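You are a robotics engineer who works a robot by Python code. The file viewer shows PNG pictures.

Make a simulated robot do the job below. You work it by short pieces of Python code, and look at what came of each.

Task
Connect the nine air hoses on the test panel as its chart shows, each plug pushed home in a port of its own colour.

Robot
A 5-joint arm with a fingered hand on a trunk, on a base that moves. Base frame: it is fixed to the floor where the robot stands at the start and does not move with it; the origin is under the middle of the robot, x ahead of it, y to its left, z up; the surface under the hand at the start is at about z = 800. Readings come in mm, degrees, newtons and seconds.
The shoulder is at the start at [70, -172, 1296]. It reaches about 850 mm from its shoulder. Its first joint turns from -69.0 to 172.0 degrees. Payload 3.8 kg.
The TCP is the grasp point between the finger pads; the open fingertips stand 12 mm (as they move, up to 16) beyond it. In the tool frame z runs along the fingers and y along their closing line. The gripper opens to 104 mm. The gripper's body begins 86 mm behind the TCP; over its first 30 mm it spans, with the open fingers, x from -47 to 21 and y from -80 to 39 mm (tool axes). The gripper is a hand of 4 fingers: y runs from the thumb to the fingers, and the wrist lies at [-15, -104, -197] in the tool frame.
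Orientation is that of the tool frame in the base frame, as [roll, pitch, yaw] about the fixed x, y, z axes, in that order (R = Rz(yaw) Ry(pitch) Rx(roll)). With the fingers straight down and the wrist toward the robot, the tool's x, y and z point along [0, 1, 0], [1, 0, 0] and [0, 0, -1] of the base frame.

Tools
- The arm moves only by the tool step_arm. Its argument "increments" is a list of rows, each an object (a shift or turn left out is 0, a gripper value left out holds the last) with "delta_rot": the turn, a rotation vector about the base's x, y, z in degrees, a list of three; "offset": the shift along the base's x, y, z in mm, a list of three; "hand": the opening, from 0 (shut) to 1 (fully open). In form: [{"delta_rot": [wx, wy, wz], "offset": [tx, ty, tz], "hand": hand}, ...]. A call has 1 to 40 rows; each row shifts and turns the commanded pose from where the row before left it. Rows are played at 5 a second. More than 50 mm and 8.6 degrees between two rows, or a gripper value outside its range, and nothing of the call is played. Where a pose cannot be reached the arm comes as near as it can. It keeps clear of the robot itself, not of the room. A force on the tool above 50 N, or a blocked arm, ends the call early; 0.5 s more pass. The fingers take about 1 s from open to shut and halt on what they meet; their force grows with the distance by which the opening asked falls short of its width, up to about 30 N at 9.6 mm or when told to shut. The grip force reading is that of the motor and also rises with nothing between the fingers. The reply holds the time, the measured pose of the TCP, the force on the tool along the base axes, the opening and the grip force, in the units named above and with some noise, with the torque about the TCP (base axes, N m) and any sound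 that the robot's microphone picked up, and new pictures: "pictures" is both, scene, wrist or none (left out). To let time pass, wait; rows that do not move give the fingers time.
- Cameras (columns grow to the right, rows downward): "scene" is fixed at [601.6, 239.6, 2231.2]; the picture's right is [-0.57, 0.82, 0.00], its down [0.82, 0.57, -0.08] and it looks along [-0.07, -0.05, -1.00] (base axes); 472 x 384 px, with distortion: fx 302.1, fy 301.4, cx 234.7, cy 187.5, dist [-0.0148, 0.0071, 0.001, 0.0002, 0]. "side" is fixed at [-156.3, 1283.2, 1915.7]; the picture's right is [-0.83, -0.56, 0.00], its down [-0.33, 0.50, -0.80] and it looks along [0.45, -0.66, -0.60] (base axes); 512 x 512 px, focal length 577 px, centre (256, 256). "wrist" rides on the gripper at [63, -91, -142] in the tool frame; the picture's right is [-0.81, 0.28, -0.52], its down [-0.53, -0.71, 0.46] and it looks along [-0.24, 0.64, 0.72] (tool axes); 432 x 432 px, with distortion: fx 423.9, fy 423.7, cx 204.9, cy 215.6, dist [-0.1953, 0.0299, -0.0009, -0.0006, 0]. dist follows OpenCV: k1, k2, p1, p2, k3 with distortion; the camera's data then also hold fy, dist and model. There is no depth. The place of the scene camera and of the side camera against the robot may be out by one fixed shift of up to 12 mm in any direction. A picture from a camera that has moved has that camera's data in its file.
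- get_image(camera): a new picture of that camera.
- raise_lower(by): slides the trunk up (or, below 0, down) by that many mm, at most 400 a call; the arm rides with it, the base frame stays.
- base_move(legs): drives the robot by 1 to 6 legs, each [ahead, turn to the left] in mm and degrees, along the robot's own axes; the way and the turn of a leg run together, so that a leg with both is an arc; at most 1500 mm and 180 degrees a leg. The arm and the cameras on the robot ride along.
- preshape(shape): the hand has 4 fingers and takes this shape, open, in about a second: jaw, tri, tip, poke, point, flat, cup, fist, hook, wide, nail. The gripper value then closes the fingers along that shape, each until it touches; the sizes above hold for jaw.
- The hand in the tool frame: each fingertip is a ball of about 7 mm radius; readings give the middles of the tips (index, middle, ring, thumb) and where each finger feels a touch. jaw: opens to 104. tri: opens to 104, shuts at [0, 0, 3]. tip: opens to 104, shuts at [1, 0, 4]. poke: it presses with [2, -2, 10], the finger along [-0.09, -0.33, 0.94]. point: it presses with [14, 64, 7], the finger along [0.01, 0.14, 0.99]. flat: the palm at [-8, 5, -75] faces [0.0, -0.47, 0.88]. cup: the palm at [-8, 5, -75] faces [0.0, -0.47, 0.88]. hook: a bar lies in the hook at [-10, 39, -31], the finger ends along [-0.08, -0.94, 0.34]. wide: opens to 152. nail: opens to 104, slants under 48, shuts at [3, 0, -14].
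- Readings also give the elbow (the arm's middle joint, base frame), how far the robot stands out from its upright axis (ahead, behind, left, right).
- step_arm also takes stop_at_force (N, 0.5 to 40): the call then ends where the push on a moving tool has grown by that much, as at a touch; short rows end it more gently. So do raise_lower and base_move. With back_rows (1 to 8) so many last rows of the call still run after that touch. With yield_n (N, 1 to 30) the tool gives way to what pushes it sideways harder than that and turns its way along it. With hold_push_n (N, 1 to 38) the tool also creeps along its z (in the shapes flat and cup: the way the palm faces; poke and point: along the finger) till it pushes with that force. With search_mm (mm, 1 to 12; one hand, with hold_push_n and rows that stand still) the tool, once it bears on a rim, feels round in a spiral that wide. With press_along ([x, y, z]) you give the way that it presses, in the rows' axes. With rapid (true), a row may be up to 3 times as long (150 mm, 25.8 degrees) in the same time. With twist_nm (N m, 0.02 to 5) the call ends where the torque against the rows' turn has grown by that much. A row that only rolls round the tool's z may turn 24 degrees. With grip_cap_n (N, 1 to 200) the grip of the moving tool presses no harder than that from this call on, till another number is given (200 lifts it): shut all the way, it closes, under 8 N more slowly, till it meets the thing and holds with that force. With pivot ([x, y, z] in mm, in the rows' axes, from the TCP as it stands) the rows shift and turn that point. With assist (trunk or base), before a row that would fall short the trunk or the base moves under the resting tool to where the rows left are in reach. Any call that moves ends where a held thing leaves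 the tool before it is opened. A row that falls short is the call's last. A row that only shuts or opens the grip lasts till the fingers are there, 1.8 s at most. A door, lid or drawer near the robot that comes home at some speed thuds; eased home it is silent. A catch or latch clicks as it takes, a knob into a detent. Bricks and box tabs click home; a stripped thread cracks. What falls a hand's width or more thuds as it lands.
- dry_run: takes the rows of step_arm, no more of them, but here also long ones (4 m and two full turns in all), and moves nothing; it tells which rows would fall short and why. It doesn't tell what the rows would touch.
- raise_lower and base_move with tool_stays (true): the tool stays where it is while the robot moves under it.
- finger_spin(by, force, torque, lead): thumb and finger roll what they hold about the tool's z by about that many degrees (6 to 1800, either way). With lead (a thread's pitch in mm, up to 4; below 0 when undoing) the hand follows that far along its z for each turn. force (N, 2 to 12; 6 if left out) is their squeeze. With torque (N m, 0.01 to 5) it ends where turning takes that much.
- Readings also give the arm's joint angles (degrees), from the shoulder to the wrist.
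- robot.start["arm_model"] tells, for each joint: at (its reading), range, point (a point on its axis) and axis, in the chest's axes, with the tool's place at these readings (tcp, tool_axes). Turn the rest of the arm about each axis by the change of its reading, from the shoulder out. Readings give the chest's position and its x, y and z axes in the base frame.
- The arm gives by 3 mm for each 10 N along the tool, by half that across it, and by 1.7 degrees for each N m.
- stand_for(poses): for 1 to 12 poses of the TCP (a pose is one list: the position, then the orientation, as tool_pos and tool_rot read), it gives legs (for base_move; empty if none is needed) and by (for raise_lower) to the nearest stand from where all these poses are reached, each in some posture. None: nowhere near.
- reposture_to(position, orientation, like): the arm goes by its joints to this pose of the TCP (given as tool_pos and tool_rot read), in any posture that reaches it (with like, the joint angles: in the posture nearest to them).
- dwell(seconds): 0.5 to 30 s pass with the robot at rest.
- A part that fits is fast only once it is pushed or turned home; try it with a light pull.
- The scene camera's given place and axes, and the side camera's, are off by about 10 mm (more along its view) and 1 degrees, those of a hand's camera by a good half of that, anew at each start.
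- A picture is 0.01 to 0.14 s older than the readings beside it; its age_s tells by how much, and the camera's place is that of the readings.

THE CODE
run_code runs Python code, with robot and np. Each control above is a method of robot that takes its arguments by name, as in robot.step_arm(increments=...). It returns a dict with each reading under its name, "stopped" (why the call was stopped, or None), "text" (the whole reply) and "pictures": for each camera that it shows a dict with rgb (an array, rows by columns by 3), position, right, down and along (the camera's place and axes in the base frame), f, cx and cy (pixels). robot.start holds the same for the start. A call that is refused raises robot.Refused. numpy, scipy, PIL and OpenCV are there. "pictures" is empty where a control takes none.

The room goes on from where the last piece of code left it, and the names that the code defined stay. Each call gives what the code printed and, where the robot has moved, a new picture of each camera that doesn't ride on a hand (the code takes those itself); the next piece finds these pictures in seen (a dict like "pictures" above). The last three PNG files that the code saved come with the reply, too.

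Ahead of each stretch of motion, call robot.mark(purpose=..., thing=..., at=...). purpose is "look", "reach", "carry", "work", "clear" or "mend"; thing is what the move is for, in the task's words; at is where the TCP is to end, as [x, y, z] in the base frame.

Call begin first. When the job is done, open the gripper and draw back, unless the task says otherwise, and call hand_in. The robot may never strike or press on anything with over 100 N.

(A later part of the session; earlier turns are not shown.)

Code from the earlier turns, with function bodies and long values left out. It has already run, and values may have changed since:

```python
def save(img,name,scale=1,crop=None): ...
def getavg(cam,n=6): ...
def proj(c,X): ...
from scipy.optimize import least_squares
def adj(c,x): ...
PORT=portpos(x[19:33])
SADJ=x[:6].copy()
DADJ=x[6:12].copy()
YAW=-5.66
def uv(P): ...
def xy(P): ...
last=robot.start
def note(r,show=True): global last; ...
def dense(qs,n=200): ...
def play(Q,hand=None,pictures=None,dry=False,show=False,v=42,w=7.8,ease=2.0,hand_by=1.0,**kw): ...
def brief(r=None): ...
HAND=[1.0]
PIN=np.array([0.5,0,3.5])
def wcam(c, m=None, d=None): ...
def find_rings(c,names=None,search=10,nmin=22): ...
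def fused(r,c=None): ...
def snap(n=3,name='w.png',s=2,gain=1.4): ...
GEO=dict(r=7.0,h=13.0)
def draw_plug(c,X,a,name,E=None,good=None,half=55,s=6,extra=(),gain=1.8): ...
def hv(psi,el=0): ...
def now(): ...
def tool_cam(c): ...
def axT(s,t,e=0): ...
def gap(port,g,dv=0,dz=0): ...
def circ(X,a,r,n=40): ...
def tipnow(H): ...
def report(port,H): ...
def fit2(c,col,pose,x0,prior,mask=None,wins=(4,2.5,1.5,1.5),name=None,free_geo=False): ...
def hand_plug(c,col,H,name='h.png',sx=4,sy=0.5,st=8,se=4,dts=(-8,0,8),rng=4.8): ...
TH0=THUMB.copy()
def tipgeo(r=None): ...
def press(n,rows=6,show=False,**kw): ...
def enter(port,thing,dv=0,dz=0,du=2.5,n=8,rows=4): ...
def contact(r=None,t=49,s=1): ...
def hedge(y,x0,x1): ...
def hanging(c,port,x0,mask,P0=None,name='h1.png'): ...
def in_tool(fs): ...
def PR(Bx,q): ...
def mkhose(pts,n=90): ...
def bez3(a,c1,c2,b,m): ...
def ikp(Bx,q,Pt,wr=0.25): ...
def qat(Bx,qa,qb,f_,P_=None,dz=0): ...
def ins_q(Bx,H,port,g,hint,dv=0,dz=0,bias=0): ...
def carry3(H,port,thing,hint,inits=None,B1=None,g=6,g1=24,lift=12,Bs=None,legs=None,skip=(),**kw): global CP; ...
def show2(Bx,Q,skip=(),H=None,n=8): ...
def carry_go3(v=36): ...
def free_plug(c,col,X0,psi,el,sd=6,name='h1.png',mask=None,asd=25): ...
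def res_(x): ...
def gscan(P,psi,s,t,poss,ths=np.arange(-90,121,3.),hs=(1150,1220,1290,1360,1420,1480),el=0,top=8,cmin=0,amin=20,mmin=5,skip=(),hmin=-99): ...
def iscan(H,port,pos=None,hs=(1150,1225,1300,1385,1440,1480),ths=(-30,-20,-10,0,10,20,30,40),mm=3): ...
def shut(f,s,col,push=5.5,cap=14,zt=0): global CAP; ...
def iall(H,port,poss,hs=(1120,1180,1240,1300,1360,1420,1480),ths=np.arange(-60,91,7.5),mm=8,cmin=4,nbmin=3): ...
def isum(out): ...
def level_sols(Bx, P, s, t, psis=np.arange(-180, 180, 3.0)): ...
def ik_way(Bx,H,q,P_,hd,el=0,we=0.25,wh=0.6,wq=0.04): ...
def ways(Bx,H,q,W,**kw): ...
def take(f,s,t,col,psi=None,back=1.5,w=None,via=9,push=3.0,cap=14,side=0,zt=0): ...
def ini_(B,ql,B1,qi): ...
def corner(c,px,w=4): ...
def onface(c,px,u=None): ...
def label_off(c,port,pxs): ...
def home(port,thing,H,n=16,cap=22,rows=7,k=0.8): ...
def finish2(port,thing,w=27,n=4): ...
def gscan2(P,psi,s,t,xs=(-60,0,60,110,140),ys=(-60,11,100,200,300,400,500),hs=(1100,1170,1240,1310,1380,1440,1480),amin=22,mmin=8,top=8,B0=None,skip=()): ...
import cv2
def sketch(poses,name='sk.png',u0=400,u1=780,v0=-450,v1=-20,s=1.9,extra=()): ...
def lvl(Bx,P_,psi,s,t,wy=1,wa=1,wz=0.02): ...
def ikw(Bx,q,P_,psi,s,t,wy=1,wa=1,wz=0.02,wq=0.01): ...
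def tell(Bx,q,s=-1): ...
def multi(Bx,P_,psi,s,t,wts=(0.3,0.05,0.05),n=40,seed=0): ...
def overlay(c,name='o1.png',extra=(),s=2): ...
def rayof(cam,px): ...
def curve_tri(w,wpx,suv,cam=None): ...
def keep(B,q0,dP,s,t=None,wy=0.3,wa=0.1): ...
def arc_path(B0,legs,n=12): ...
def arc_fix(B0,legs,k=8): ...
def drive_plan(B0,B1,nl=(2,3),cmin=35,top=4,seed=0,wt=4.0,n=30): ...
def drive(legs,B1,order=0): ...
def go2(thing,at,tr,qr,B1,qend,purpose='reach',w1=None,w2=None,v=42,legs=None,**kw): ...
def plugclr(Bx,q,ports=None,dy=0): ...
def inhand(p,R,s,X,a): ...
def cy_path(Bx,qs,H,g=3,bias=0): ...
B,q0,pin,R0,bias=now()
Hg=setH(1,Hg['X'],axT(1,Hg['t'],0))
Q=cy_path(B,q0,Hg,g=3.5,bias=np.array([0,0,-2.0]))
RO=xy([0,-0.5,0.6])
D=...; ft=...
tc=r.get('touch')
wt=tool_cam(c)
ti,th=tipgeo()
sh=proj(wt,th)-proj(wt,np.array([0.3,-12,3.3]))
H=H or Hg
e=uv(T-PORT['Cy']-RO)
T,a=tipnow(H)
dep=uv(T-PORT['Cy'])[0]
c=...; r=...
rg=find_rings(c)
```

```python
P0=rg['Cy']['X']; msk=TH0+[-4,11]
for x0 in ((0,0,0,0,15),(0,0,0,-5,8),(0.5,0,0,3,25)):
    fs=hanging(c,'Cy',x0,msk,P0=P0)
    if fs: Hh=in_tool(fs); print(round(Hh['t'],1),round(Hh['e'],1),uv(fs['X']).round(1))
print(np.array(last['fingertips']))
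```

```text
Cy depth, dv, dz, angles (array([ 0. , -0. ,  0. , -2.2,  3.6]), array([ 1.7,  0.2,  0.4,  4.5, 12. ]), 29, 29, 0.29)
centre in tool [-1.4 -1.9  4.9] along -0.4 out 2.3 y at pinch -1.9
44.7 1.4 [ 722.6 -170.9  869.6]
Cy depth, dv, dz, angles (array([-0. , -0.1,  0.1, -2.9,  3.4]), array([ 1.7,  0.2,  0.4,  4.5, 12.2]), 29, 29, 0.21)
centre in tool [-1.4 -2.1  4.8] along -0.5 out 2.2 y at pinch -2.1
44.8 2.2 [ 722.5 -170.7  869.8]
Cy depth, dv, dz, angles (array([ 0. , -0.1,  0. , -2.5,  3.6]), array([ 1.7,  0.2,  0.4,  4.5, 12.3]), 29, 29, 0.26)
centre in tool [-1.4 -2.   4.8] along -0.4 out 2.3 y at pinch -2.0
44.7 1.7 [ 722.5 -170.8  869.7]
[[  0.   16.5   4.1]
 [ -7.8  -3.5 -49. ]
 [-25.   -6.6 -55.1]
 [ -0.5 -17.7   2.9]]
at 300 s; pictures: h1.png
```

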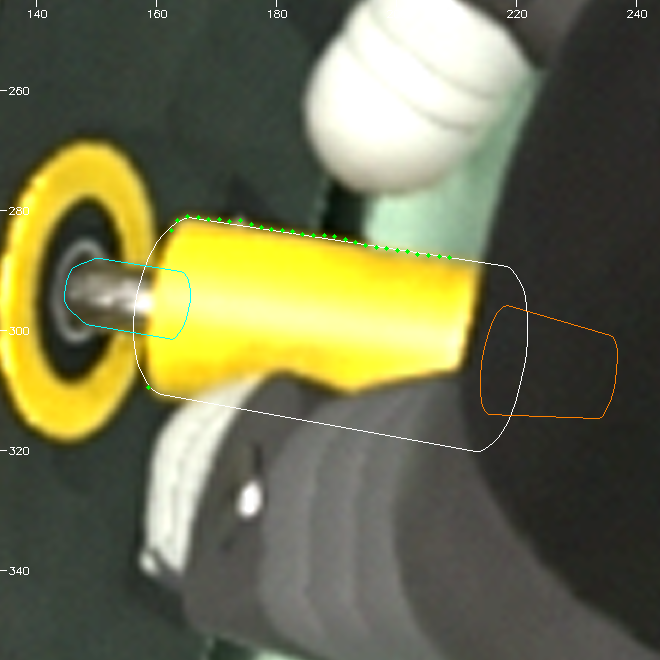

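```python
w=wcam(c); im=c['rgb'].astype(float); Yc=(im[...,0]+im[...,1])/2-im[...,2]
from scipy.ndimage import map_coordinates
def cross_(p0,p1,ch,n=60):
    P_=np.linspace(p0,p1,n); v=map_coordinates(ch,[P_[:,1],P_[:,0]],order=1); lo,hi=v[:6].mean(),v[-6:].mean(); i=np.argmax((v-(lo+hi)/2)*np.sign(hi-lo)>0); return P_[i]
pts=[cross_((x,272+(x-165)*0.14),(x,289+(x-165)*0.14),Yc) for x in (170,178,186,194,202,209)]+[cross_((155,y),(165,y),Yc) for y in (293,296,299)]+[cross_((154.5,y),(163,y),Yc) for y in (310,)]+[cross_((159,y),(168,y),Yc) for y in (283.5,)]+[cross_((x,316),(x,306),Yc) for x in (162,164)]
pts=np.array(pts); print(pts.round(1).tolist())
def sil(x):
    a=hv(YAW+x[3],x[4]); X=P0+xy([0,x[1],x[2]])+a*(x[0]-22.3); Pp=np.vstack([circ(X+a*GEO['h'],a,GEO['r'],80),circ(X-a*GEO['h'],a,GEO['r'],80)]); return X,a,cv2.convexHull(proj(w,Pp).astype(np.float32))
for el0 in (0,10,20,30):
    def res_(x):
        Hl=sil(np.r_[x,el0])[2]; return np.r_[[cv2.pointPolygonTest(Hl,(float(p[0]),float(p[1])),True) for p in pts],x[1]/0.6*0.4,x[2]/0.6*0.4]
    o=least_squares(res_,[0.5,0.01,0.01,-2],diff_step=None,x_scale=1,jac='3-point',method='trf',max_nfev=60,**{}) if False else least_squares(lambda z:res_(z-10),np.array([0.5,0,0,-2])+10,diff_step=3e-3)
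    x=o.x-10; X,a,_=sil(np.r_[x,el0]); print(el0,x.round(1),'cost %.2f'%o.cost,o.fun.round(1)); in_tool(dict(X=X,a=a))
```

```text
[[170.0, 283.1], [178.0, 284.2], [186.0, 285.0], [194.0, 286.4], [202.0, 288.1], [209.0, 289.1], [159.9, 293.0], [159.4, 296.0], [158.7, 299.0], [160.8, 310.0], [163.6, 283.5], [162.0, 310.2], [164.0, 310.4]]
0 [-1.1 -0.4 -0.4 -5.2] cost 2.06 [ 1.   0.7  0.  -0.   0.2 -0.1  0.2  0.4  0.1 -0.2 -1.   0.5  1.  -0.3 -0.3]
centre in tool [-2.3 -3.   2.8] along -2.6 out 1.6 y at pinch -2.8
10 [ 0.8 -0.5 -0.4 -1.9] cost 1.31 [ 1.   0.6  0.  -0.1  0.2 -0.2  0.   0.2 -0.1  0.4 -0.3  0.5  0.7 -0.3 -0.3]
centre in tool [-3.4 -0.8  6.6] along -1.1 out 4.9 y at pinch -0.8
20 [ 2.2 -0.4 -0.3  1.7] cost 1.19 [ 0.9  0.6 -0.1 -0.2  0.1 -0.3 -0.2 -0.1 -0.3  0.3  0.6  0.3  0.5 -0.2 -0.2]
centre in tool [-3.9  1.  10.1] along -0.6 out 7.9 y at pinch 0.9
30 [ 2.9 -0.3 -0.2  6. ] cost 1.64 [ 0.8  0.5 -0.1 -0.2  0.  -0.3 -0.4 -0.3 -0.5  0.2  1.2  0.2  0.4 -0.2 -0.1]
centre in tool [-4.2  2.7 13.3] along -1.6 out 10.6 y at pinch 2.4
at 300 s; pictures: none, as the robot has not moved
```

```python
Sn=adj(getavg('scene',8),SADJ); Dn=adj(getavg('side',8),DADJ)
def crop_at(cam,X,half=22,s=16,marks=()):
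    p=proj(cam,X); x0,y0=int(p[0])-half,int(p[1])-half; im=np.clip(cam['rgb'][y0:y0+2*half,x0:x0+2*half].astype(float)*1.8,0,255).astype(np.uint8); im=cv2.resize(im,None,fx=s,fy=s,interpolation=cv2.INTER_CUBIC)
    for M_,col in marks:
        for m_ in np.reshape(M_,(-1,3)): q_=(proj(cam,m_)-[x0,y0]+0.5)*s; cv2.circle(im,(int(q_[0]),int(q_[1])),3,col,-1)
    return im
mk=[([gap(k,13.3) for k in ('Db','Dy')],(255,255,255))]+[([P0-hv(YAW-5.2+0.35*el,el)*d for d in (7,20,33)],col) for el,col in ((0,(255,0,0)),(20,(255,0,255)))]
save(np.hstack([crop_at(Sn,gap('Cy',20),marks=mk),crop_at(Dn,gap('Cy',20),marks=mk)]),'o1.png',1)
```

```text
at 300 s; pictures: o1.png
```

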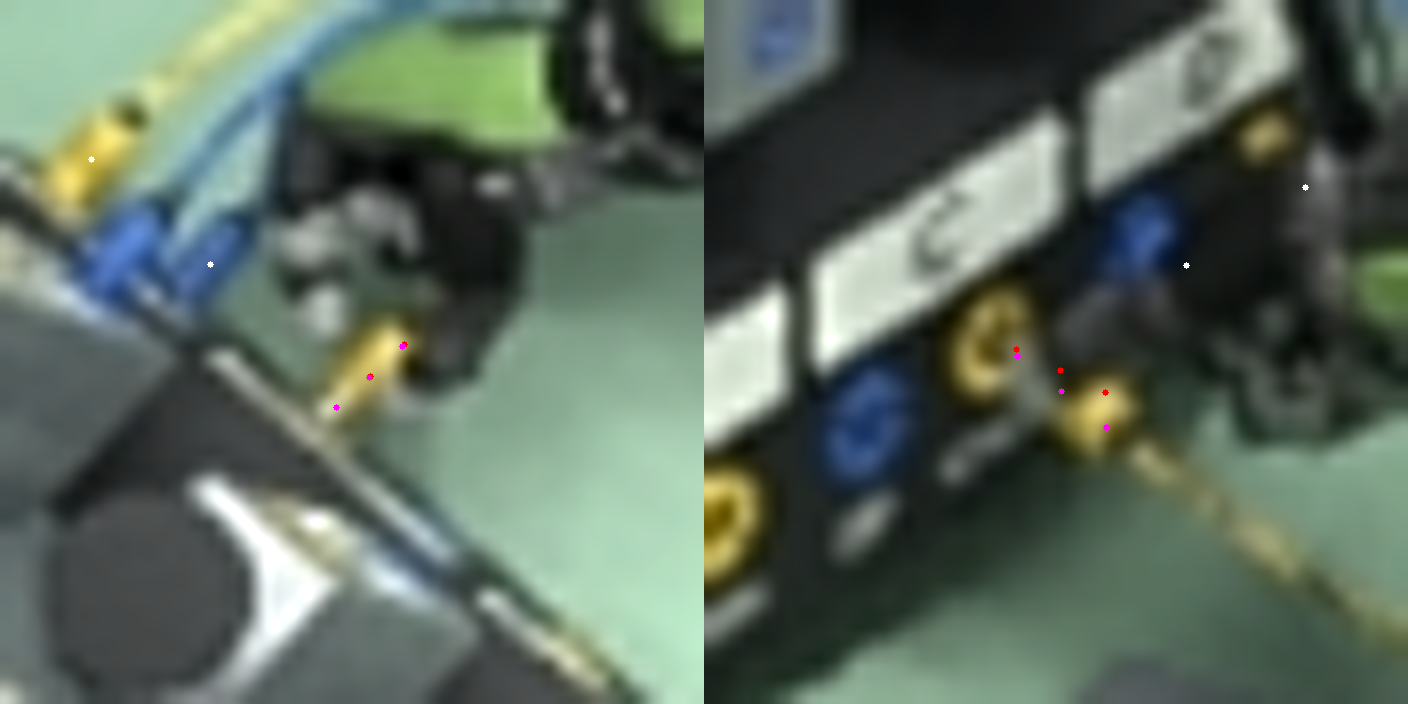

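```python
el0=17; o=least_squares(lambda z:res_(z-10),np.array([2,0,0,0])+10,diff_step=3e-3); x=o.x-10; X,a,_=sil(np.r_[x,el0]); print(x.round(1)); Hh=in_tool(dict(X=X,a=a))
B,q0,pin,R0,bias=now(); p,R=fused(last); d_=(X-a*3.0)-(p+R@(PIN+[0,-0.5,0])); print('move',uv(d_).round(1))
q1=keep(B,q0,d_,1,wy=0.05,wa=0.1); print(tell(B,q1,1))
robot.mark(purpose='reach',thing='yellow plug, for a deeper grip',at=[float(v) for v in (p+d_).round(0)])
r=play(dense([q0,q1],20),v=6,ease=1); brief(); c=snap(3,gain=1.5); rg=find_rings(c); print({k:(uv(f_['X']-PORT[k]).round(1).tolist(),f_['n']) for k,f_ in rg.items()}); Hh=in_tool(dict(X=X,a=a))
draw_plug(wcam(c),X,a,'h1.png')
```

```text
[ 1.8 -0.4 -0.3  0.6]
centre in tool [-3.8  0.5  9.1] along -0.7 out 7.0 y at pinch 0.5
move [-1.5  0.5 -7.8]
[ 722. -173.  863.] q [ -3.  45.  92. -57. 130.] hd/t/roll [ 3.8 47.7 -7.2] {'table_hand': 55, 'manifold_hand': 26, 'printer_hand': 57} [10, 75, -12]
t 301.4 tcp uv [ 719.3 -175.4  865.9] B [ 109.6  198.7    8.3 1269.3] q [ -3.   44.9  91.6 -56.2 130.1] F uv [-0.1 -0.5  0.2] w 22.0 gf 0.0 bias [-0.5  0.2  1.9] [-0.1 -0.1  0. ] stopped None
{'Cb': ([-0.0, 0.3, 0.3], 48), 'Cy': ([0.0, 0.5, 0.4], 38), 'Db': ([-0.0, 0.6, 0.5], 33)}
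centre in tool [ 2.8 -2.3  4.4] along 2.1 out -0.3 y at pinch -2.5
at 301 s; pictures: scene, side, w.png, h1.png
```

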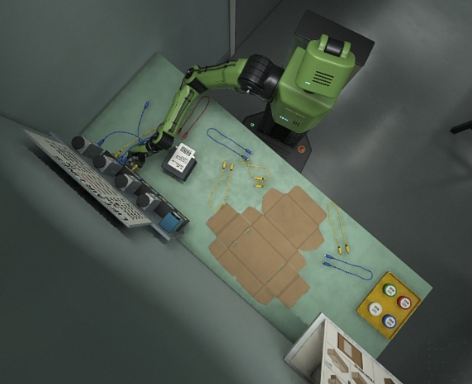

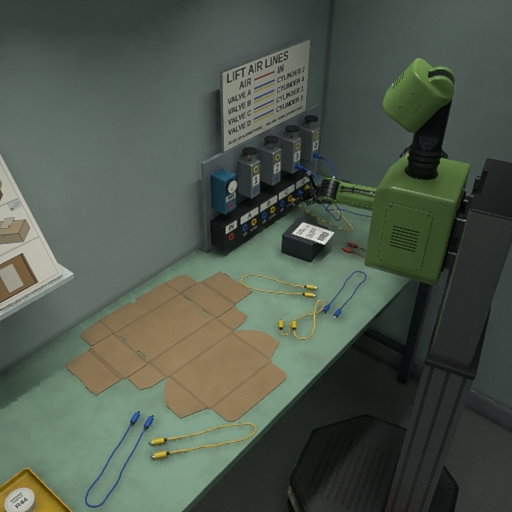

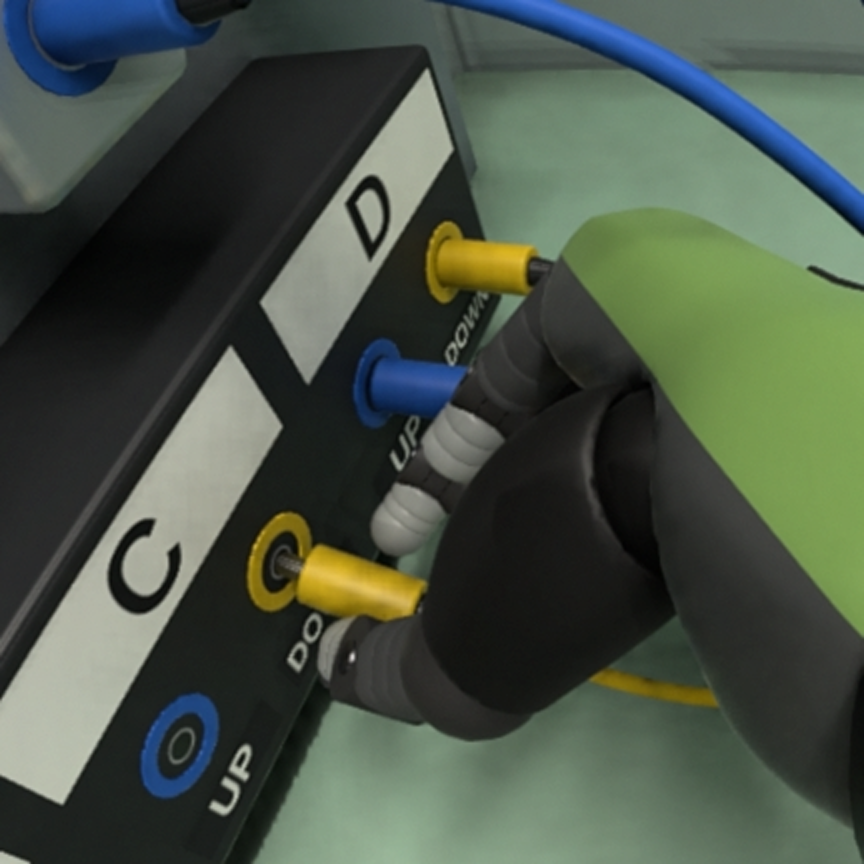

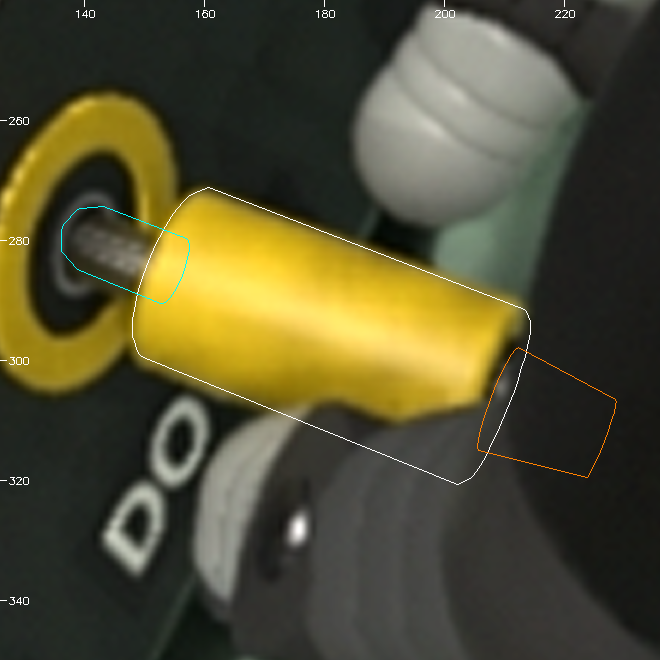

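```python
P0=rg['Cy']['X']; w=wcam(c)
def pose_h(x):
    a=hv(YAW+x[3],x[4]); return P0+xy([0,x[1],x[2]])+a*(x[0]-22.3),a
for e0 in (8,17,25):
    fs=fit2(w,'y',pose_h,np.array([1.8,0,0,0,e0],float),lambda x:[x[1]/0.5,x[2]/0.5,x[3]/15,(x[4]-17)/12],TH0+[-4,11],name='h1.png'); print(fs['x'].round(1),fs['sd'].round(1),fs['n'],round(fs['rms'],2)); Hh=in_tool(fs); print(round(Hh['t']),round(Hh['e']))
```

```text
[ 2.4  0.2 -0.   2.7 16.3] [ 1.1  0.3  0.5  3.5 11.1] 42 0.44
centre in tool [ 3.2 -2.3  4.7] along 2.8 out -0.4 y at pinch -2.5
31 5
[ 3.4  0.3 -0.   0.5  9.1] [1.3 0.2 0.5 2.9 9.1] 45 0.42
centre in tool [ 5.4 -3.3  3.4] along 3.4 out -3.0 y at pinch -3.7
38 8
[15.8  0.5 -0.2  2.5  9.6] [0.5 0.2 0.5 2.8 6.3] 34 0.32
centre in tool [15.1 -1.6 11.1] along 16.0 out -2.8 y at pinch -3.2
37 6
at 301 s; pictures: h1.png
```

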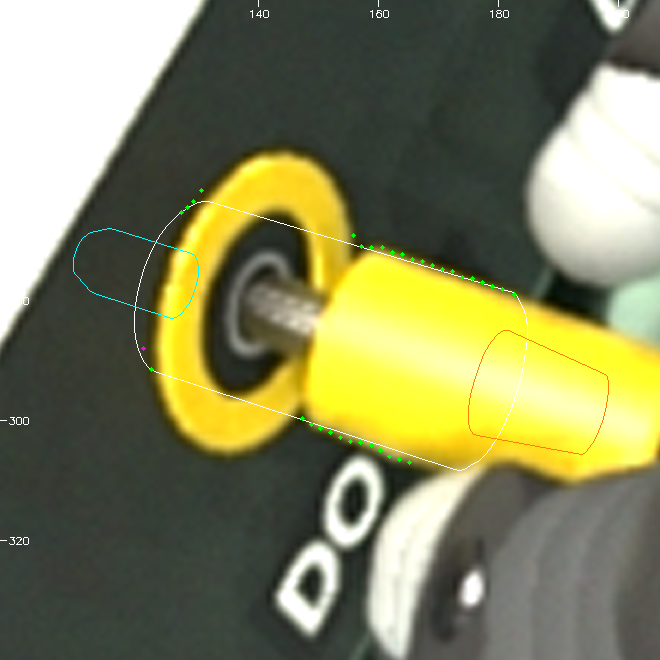

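```python
im=c['rgb'].astype(float); Yc=(im[...,0]+im[...,1])/2-im[...,2]
pts2=np.array([cross_((x,264+(x-163)*0.4),(x,280+(x-163)*0.4),Yc) for x in (164,171,178,185,192,199,206)]+[cross_((x,309+(x-150)*0.42),(x,295+(x-150)*0.42),Yc) for x in (151,154,157)]+[cross_((146.5,282.5),(155,285.5),Yc),cross_((146,285),(154,287.5),Yc),cross_((148,280),(156,283.5),Yc)])
rim=np.array([cross_((199,y),(210,y+3),Yc) for y in (298,301)]); print(pts2.round(1).tolist(),rim.round(1))
tiles=[]
for el0 in (5,12,19,26):
    def res2(x):
        Hl=sil(np.r_[x,el0])[2]; return np.r_[[cv2.pointPolygonTest(Hl,(float(p[0]),float(p[1])),True) for p in pts2],x[1]/0.6*0.4,x[2]/0.6*0.4]
    o=least_squares(lambda z:res2(z-10),np.array([2,0,0,0])+10,diff_step=3e-3); x=o.x-10; X,a,_=sil(np.r_[x,el0]); print(el0,x.round(1),'cost %.2f'%o.cost); in_tool(dict(X=X,a=a))
    s_=7; t_=cv2.resize(np.clip(im[260:325,130:225]*1.5,0,255).astype(np.uint8),None,fx=s_,fy=s_,interpolation=cv2.INTER_CUBIC)
    for h_,r_ in ((13.3,6.8),(-13.3,6.8),(-13.3,3.9),(13.3,2.6),(20,2.6)):
        for p_ in proj(w,circ(X+a*h_,a,r_,30)): q_=(p_-[130,260]+0.5)*s_; cv2.circle(t_,(int(q_[0]),int(q_[1])),1,(255,0,255),-1)
    tiles.append(t_)
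save(np.vstack([np.hstack(tiles[:2]),np.hstack(tiles[2:])]),'o1.png',1)
```

```text
[[164.0, 273.6], [171.0, 276.4], [178.0, 278.4], [185.0, 281.2], [192.0, 283.7], [199.0, 286.0], [206.0, 288.8], [151.0, 300.4], [154.0, 301.4], [157.0, 302.7], [150.7, 284.0], [149.8, 286.2], [151.7, 281.6]] [[208.1 300.5]
 [207.6 303.3]]
5 [-0.3 -0.5 -0.5 -3.6] cost 1.06
centre in tool [ 3.3 -4.8  0.5] along -0.9 out -4.0 y at pinch -4.6
12 [ 1.  -0.3 -0.4 -0.8] cost 0.73
centre in tool [ 2.7 -3.3  3. ] along 1.0 out -1.6 y at pinch -3.4
19 [ 2.1 -0.2 -0.3  2.1] cost 0.48
centre in tool [ 2.4 -1.9  5.5] along 2.4 out 0.9 y at pinch -2.1
26 [ 3.1 -0.1 -0.2  5.4] cost 0.32
centre in tool [ 2.3 -0.6  7.9] along 3.3 out 3.4 y at pinch -0.6
at 301 s; pictures: o1.png
```

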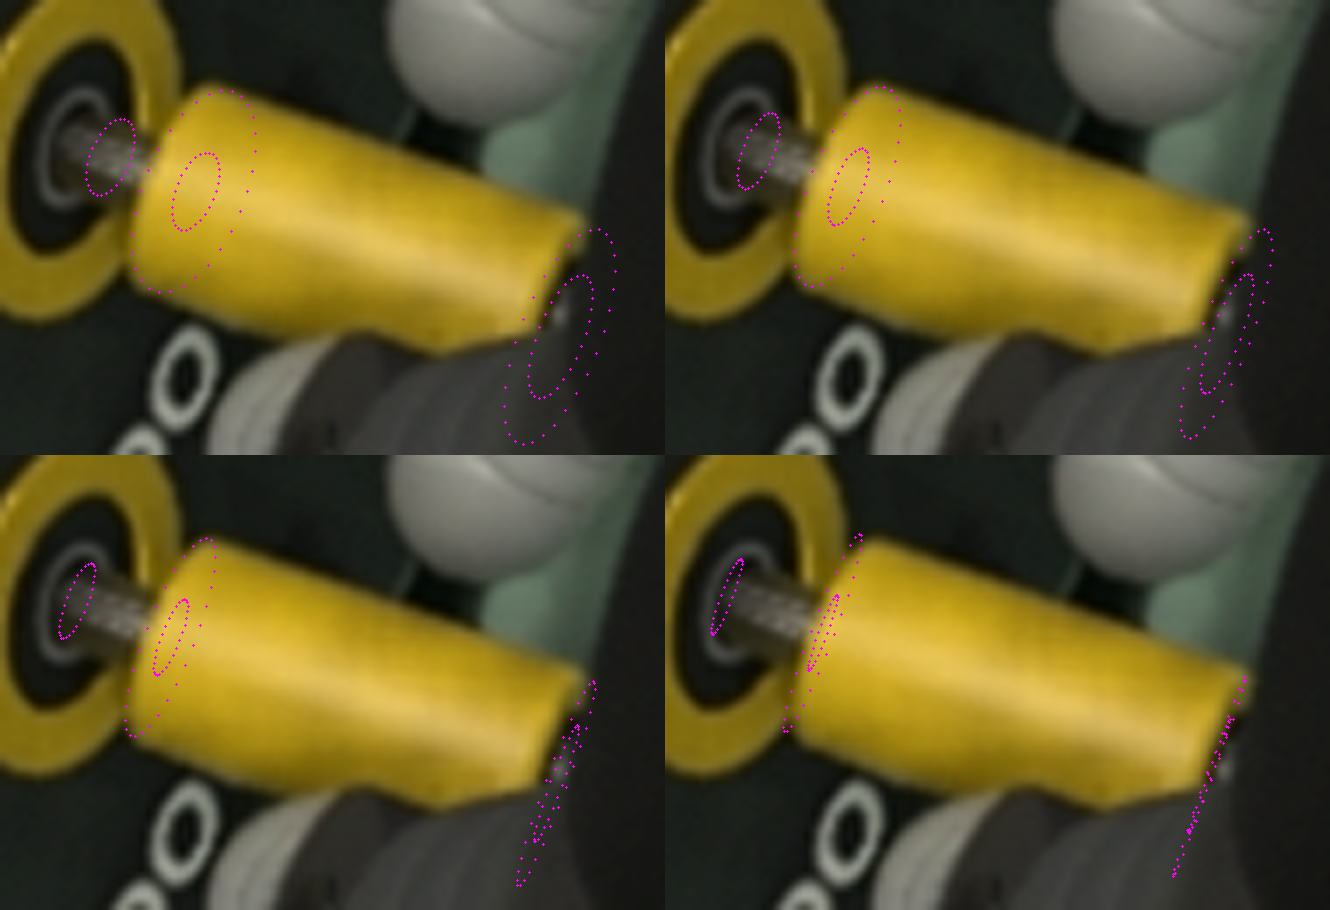

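```python
el0=16; o=least_squares(lambda z:res2(z-10),np.array([2,0,0,0])+10,diff_step=3e-3); x=o.x-10; X,a,_=sil(np.r_[x,el0]); X=X-(P0-PORT['Cy'])*0
B,q0,pin,R0,bias=now(); p,R=fused(last); d_=(X-a*3.0)-(p+R@(PIN+[0,-0.5,0])); print('move',uv(d_).round(1))
q1=ikw(B,q0,uv(pin+d_),-3,1,50,0.02,0.1,0.2); print(tell(B,q1,1))
r=play(dense([q0,q1],20),v=6,w=4,ease=1); brief(); Hh=in_tool(dict(X=X,a=a)); print(round(Hh['t']),round(Hh['e']))
r=note(robot.step_arm(increments=[{'hand':0.0},{}],grip_cap_n=12),False); HAND[0]=0; CAP=12; brief(); contact(t=Hh['t'],s=1)
c=snap(2,gain=1.5); r=note(robot.step_arm(increments=[{}]),False); contact(t=Hh['t'],s=1)
```

```text
move [-1.2  2.1  0.2]
[ 721. -173.  862.] q [ -2.  43.  92. -61. 137.] hd/t/roll [ -3.   49.6 -12.4] {'table_hand': 51, 'manifold_hand': 31, 'printer_hand': 55} [13, 75, -6]
t 302.3 tcp uv [ 718.1 -172.3  866.6] B [ 109.6  198.8    8.3 1269.3] q [ -1.7  43.4  92.4 -61.  137.3] F uv [-0.1 -0.8 -0.3] w 22.0 gf 0.0 bias [-0.1  0.4  2.2] [-0.  -0.1 -0. ] stopped None
centre in tool [2.7 0.2 5.3] along 2.8 out 0.3 y at pinch 0.3
34 -2
t 304.0 tcp uv [ 717.8 -172.4  866.2] B [ 109.5  198.7    8.3 1269.3] q [ -1.7  43.4  92.4 -60.9 137.2] F uv [ 0.1 -0.8  0.8] w 11.5 gf 12.0 bias [-0.5  0.1  1.6] [ 0.  -0.1 -0.1] stopped None
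t 304.0 tips [ 1.4 11.6  3.8] [  0.2 -11.4   2.1] touch-tip (along,out,y) [(-0.1, -0.0, -4.8), (0.3, 1.1, 5.5)] touch gap [ 1.5 -0.4 12.7] gf 12.0 w 11.5 F [ 0.1 -0.8  0.8]
t 304.4 tips [ 1.4 11.6  3.8] [  0.2 -11.4   2.1] touch-tip (along,out,y) [(0.2, 0.2, -5.0), (1.1, 0.8, 5.1)] touch gap [ 1.1  0.1 12.9] gf 11.9 w 11.5 F [-0.8 -0.3 -0.1]
at 304 s; pictures: scene, side, w.png
```

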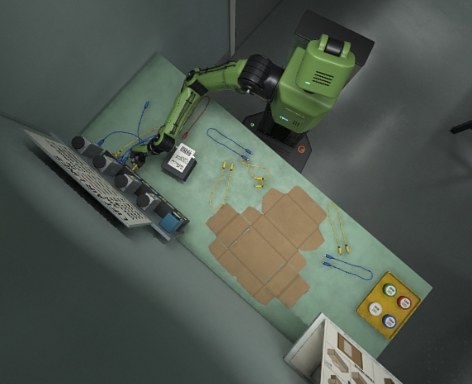

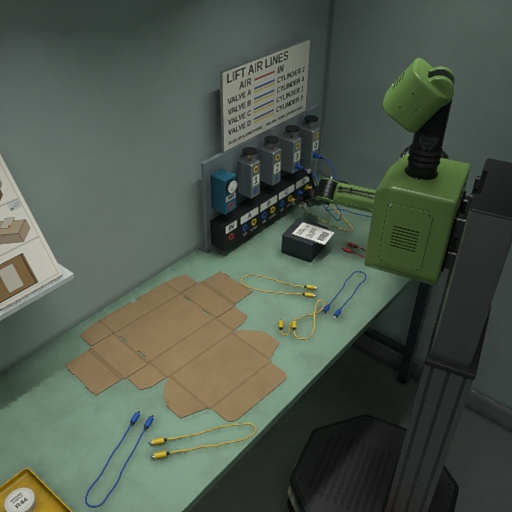

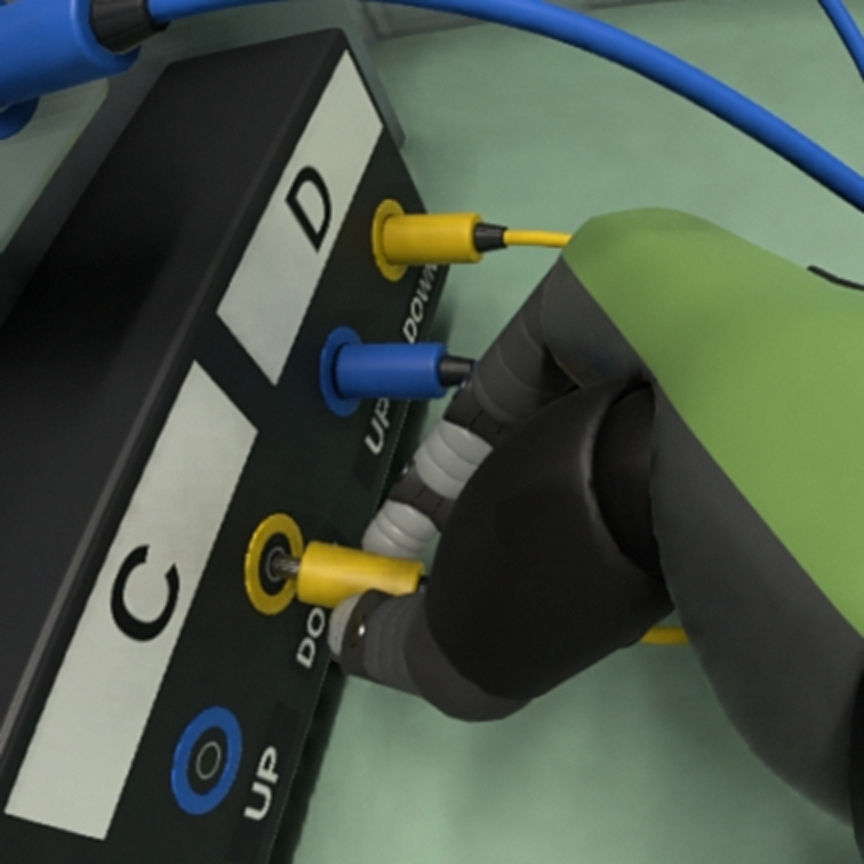

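```python
p,R=fused(last); at=axT(1,Hh['t']); dn=np.cross(at,[0,1,0]); dn*=np.sign(dn[2]); d_=R@(dn*2.3+[0,0.4,0]); print(uv(d_).round(1))
r=note(robot.step_arm(increments=[{'hand':16.5/104},{'offset':list(d_)}],grip_cap_n=12),False); brief(); c=snap(1,gain=1.5,name='o1.png')
r=note(robot.step_arm(increments=[{'hand':0.0},{}],grip_cap_n=12),False); HAND[0]=0; brief(); contact(t=Hh['t'],s=1)
c=snap(2,gain=1.5)
```

```text
[ 0.6  0.1 -2.2]
t 305.7 tcp uv [ 718.3 -173.9  863.7] B [ 109.6  198.7    8.3 1269.3] q [ -1.5  43.2  92.  -60.6 136.9] F uv [ 0.1 -0.2 -0.6] w 14.6 gf 0.1 bias [-1.2 -1.4  0.6] [ 0.1  0.  -0.1] stopped None
t 306.6 tcp uv [ 718.4 -174.   863.7] B [ 109.6  198.6    8.3 1269.3] q [ -1.5  43.2  92.  -60.7 136.9] F uv [ 0.2 -0.3 -0.7] w 9.5 gf 12.2 bias [-0.8 -1.2  0.7] [ 0.1 -0.  -0.1] stopped None
t 306.6 tips [ 0.7 11.5  3.7] [  0.3 -11.6   3.5] touch-tip (along,out,y) [(0.4, 1.7, -4.4), (0.0, 0.0, 4.3)] touch gap [ 0.9  1.7 14.4] gf 12.2 w 9.5 F [ 0.2 -0.3 -0.7]
at 307 s; pictures: scene, side, o1.png, w.png
```

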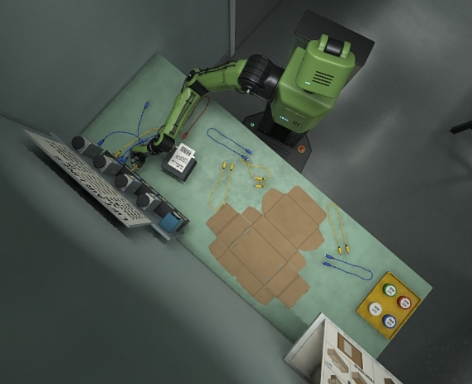

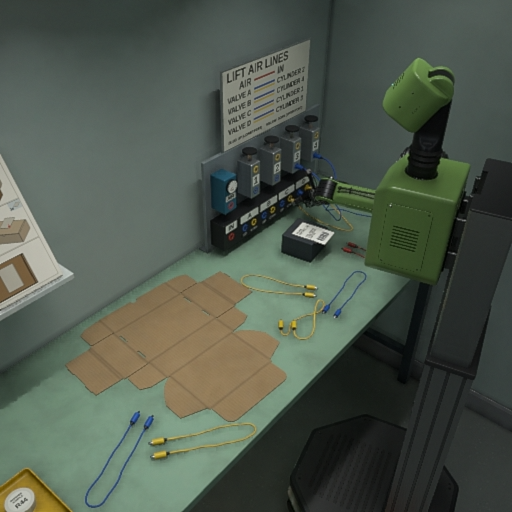

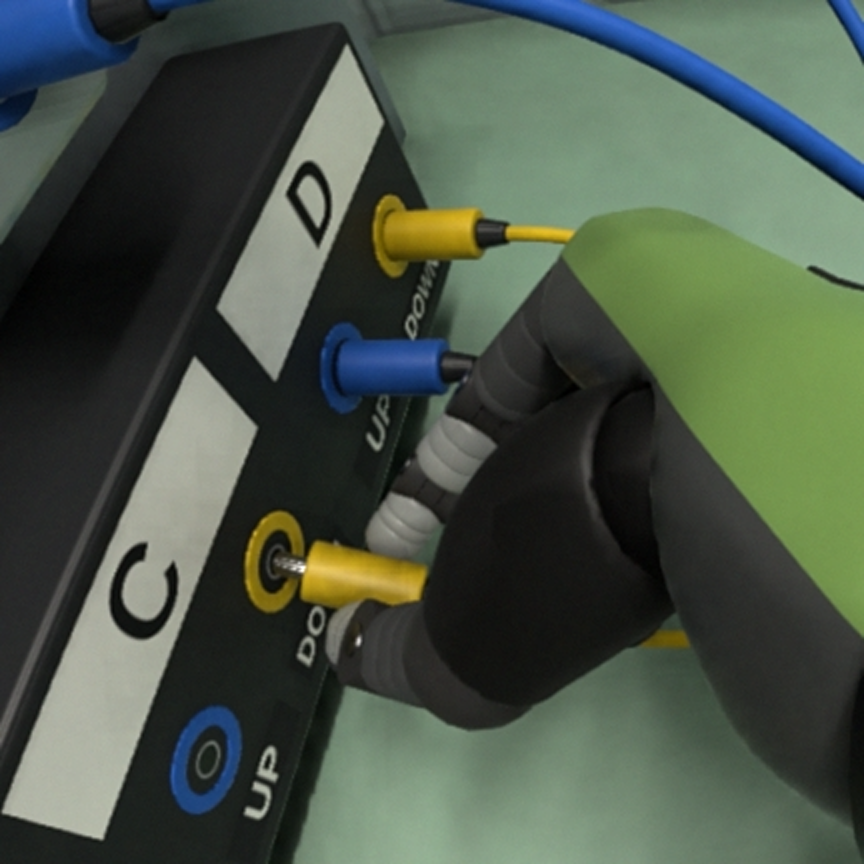

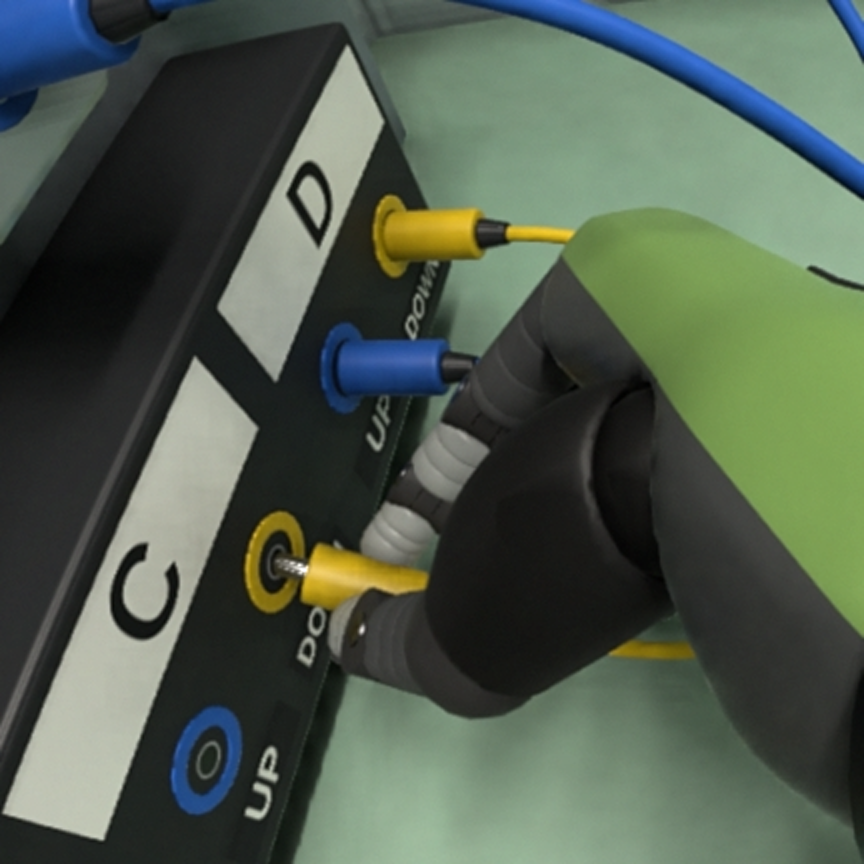

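```python
robot.mark(purpose='mend',thing='yellow plug, for a deeper grip',at=[float(v) for v in gap('Cy',24).round(0)])
B,q0,pin,R0,bias=now(); p,R=fused(last); pn=p+R@PIN; P0=PORT['Cy']+xy([0,0.2,0.5]); d0=uv(P0-pn); print('mouth-pinch',d0.round(1),np.linalg.norm(d0))
L0=np.linalg.norm(d0); e0=np.arctan2(d0[2],d0[0]); Qs=[q0]
for f_ in (0.35,0.7,1):
    e_=e0+(np.radians(-4)-e0)*f_; L_=L0-2.2*f_; Pt=uv(P0)+np.array([-L_*np.cos(e_),-d0[1]*(1-f_)-0.5*f_,-L_*np.sin(e_)])-uv(bias)
    Qs.append(ikw(B,Qs[-1],Pt,-4,1,49,0.02,0.1,0.2)); print(tell(B,Qs[-1],1))
r=play(dense(Qs,20),v=4,w=4,ease=0.7,grip_cap_n=9); brief(); contact(t=45,s=1); c=snap(2,gain=1.5)
```

```text
mouth-pinch [22.2  1.2  9. ] 23.951330937411008
[ 722. -172.  865.] q [ -1.  43.  93. -63. 136.] hd/t/roll [ -4.   48.7 -12.2] {'table_hand': 54, 'manifold_hand': 31, 'printer_hand': 56} [13, 80, -5]
[ 722. -172.  869.] q [ -1.  43.  93. -64. 136.] hd/t/roll [ -4.   48.7 -11.9] {'table_hand': 58, 'manifold_hand': 31, 'printer_hand': 57} [13, 83, -6]
[ 723. -171.  872.] q [ -1.  43.  94. -64. 136.] hd/t/roll [ -4.   48.7 -11.7] {'manifold_hand': 30, 'printer_hand': 59} [12, 86, -6]
t 307.7 tcp uv [ 717.  -171.8  873. ] B [ 109.3  198.3    8.3 1269.3] q [ -0.7  43.4  93.7 -64.5 136.5] F uv [-1.7 -0.9 -1.9] w 7.8 gf 9.1 bias [-1.2  0.5  0.3] [ 0.1  0.1 -0.1] stopped None
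t 307.7 tips [ 0.7 11.5  3.7] [ -1.3 -11.    2.7] touch-tip (along,out,y) [(1.4, 1.1, -4.1), (1.4, 0.8, 5.0)] touch gap [ 2.1 -0.4 13.4] gf 9.1 w 7.8 F [-1.7 -0.9 -1.9]
at 308 s; pictures: scene, side, w.png
```

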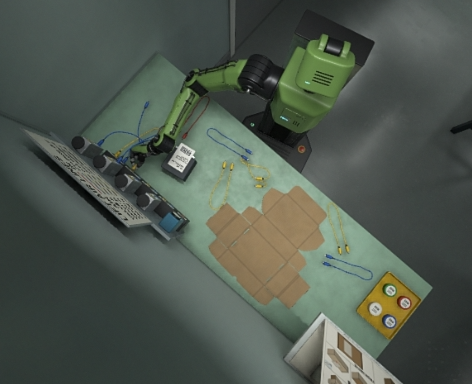

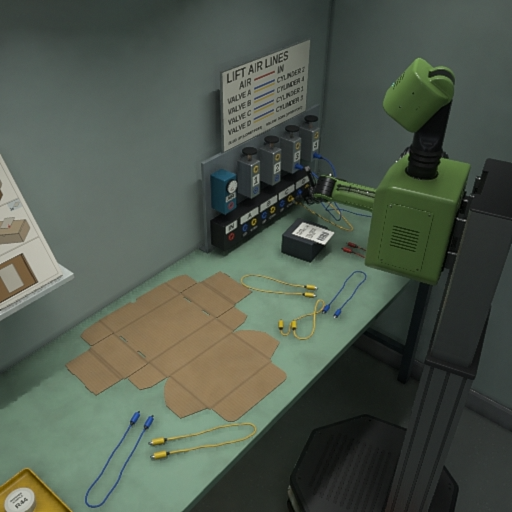

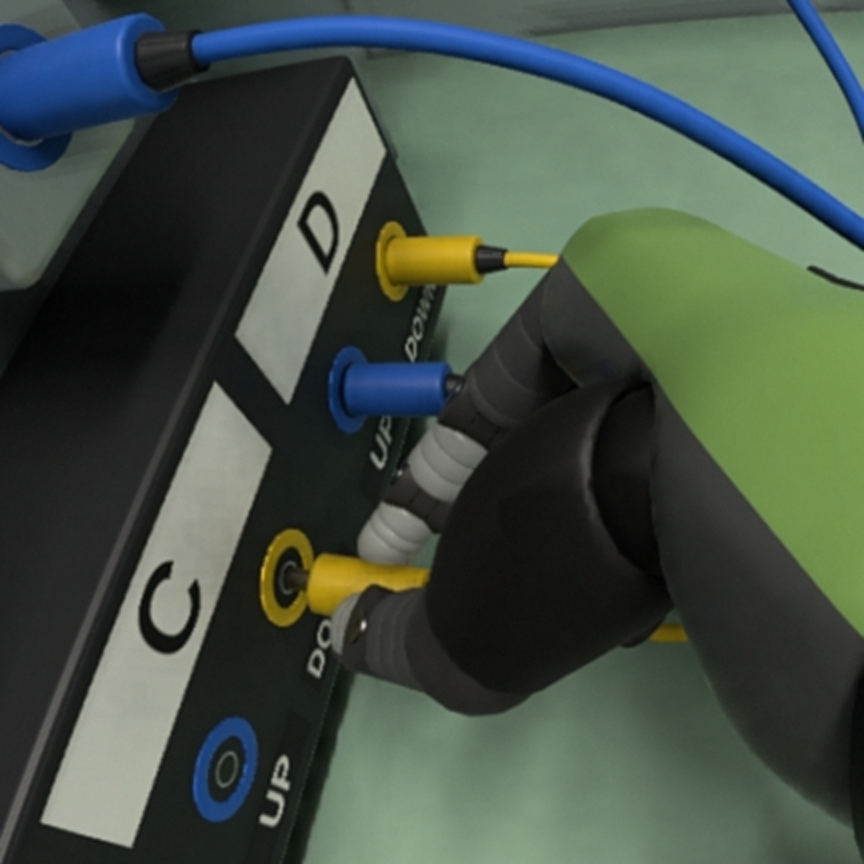

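```python
r=press(7.5,rows=4,grip_cap_n=10); contact(t=45,s=1); c=snap(1,gain=1.5,name='o1.png')
r=note(robot.step_arm(increments=[{'hand':20/104},{}],grip_cap_n=200),False); HAND[0]=20/104; brief(); c=snap(3,gain=1.5)
rg=find_rings(c); print({k:(uv(f_['X']-PORT[k]).round(1).tolist(),f_['n']) for k,f_ in rg.items()})
save(np.clip(c['rgb'].astype(float)*1.6,0,255).astype(np.uint8),'o2.png',8,(125,255,230,345))
```

```text
t 308.9 tcp uv [ 720.1 -172.4  873.3] B [ 107.5  198.     8.3 1270.4] q [  0.   43.   93.  -64.4 135.9] F uv [-6.1 -1.  -1. ] w 8.1 gf 10.6 bias [ 1.  -0.1  0.3] [-0.  -0.   0.1] stopped None
   heard None mean [-3.7, -0.8, -0.97] [[-0.8, 6.8, 5.4], None, None, [-1.8, -5.9, 4.1]]
t 308.9 tips [ 0.7 11.5  3.7] [ -1.5 -12.    3.3] touch-tip (along,out,y) [(0.1, 2.3, -4.7), (0.4, 0.8, 6.1)] touch gap [ 1.6  0.2 12.7] gf 10.6 w 8.1 F [-6.1 -1.  -1. ]
t 310.9 tcp uv [ 720.4 -172.6  873.7] B [ 108.7  196.8    8.3 1272. ] q [  0.   43.   93.  -64.3 135.9] F uv [-0.1 -0.9  0.4] w 18.7 gf 0.1 bias [-0.4  0.6 -1. ] [-0.   0.1  0.1] stopped None
{'Cb': ([0.0, -1.1, 0.0], 45), 'Cy': ([-0.0, -1.0, 0.2], 35), 'Db': ([0.0, -0.9, 0.5], 33)}
at 311 s; pictures: scene, side, o1.png, w.png, o2.png
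```

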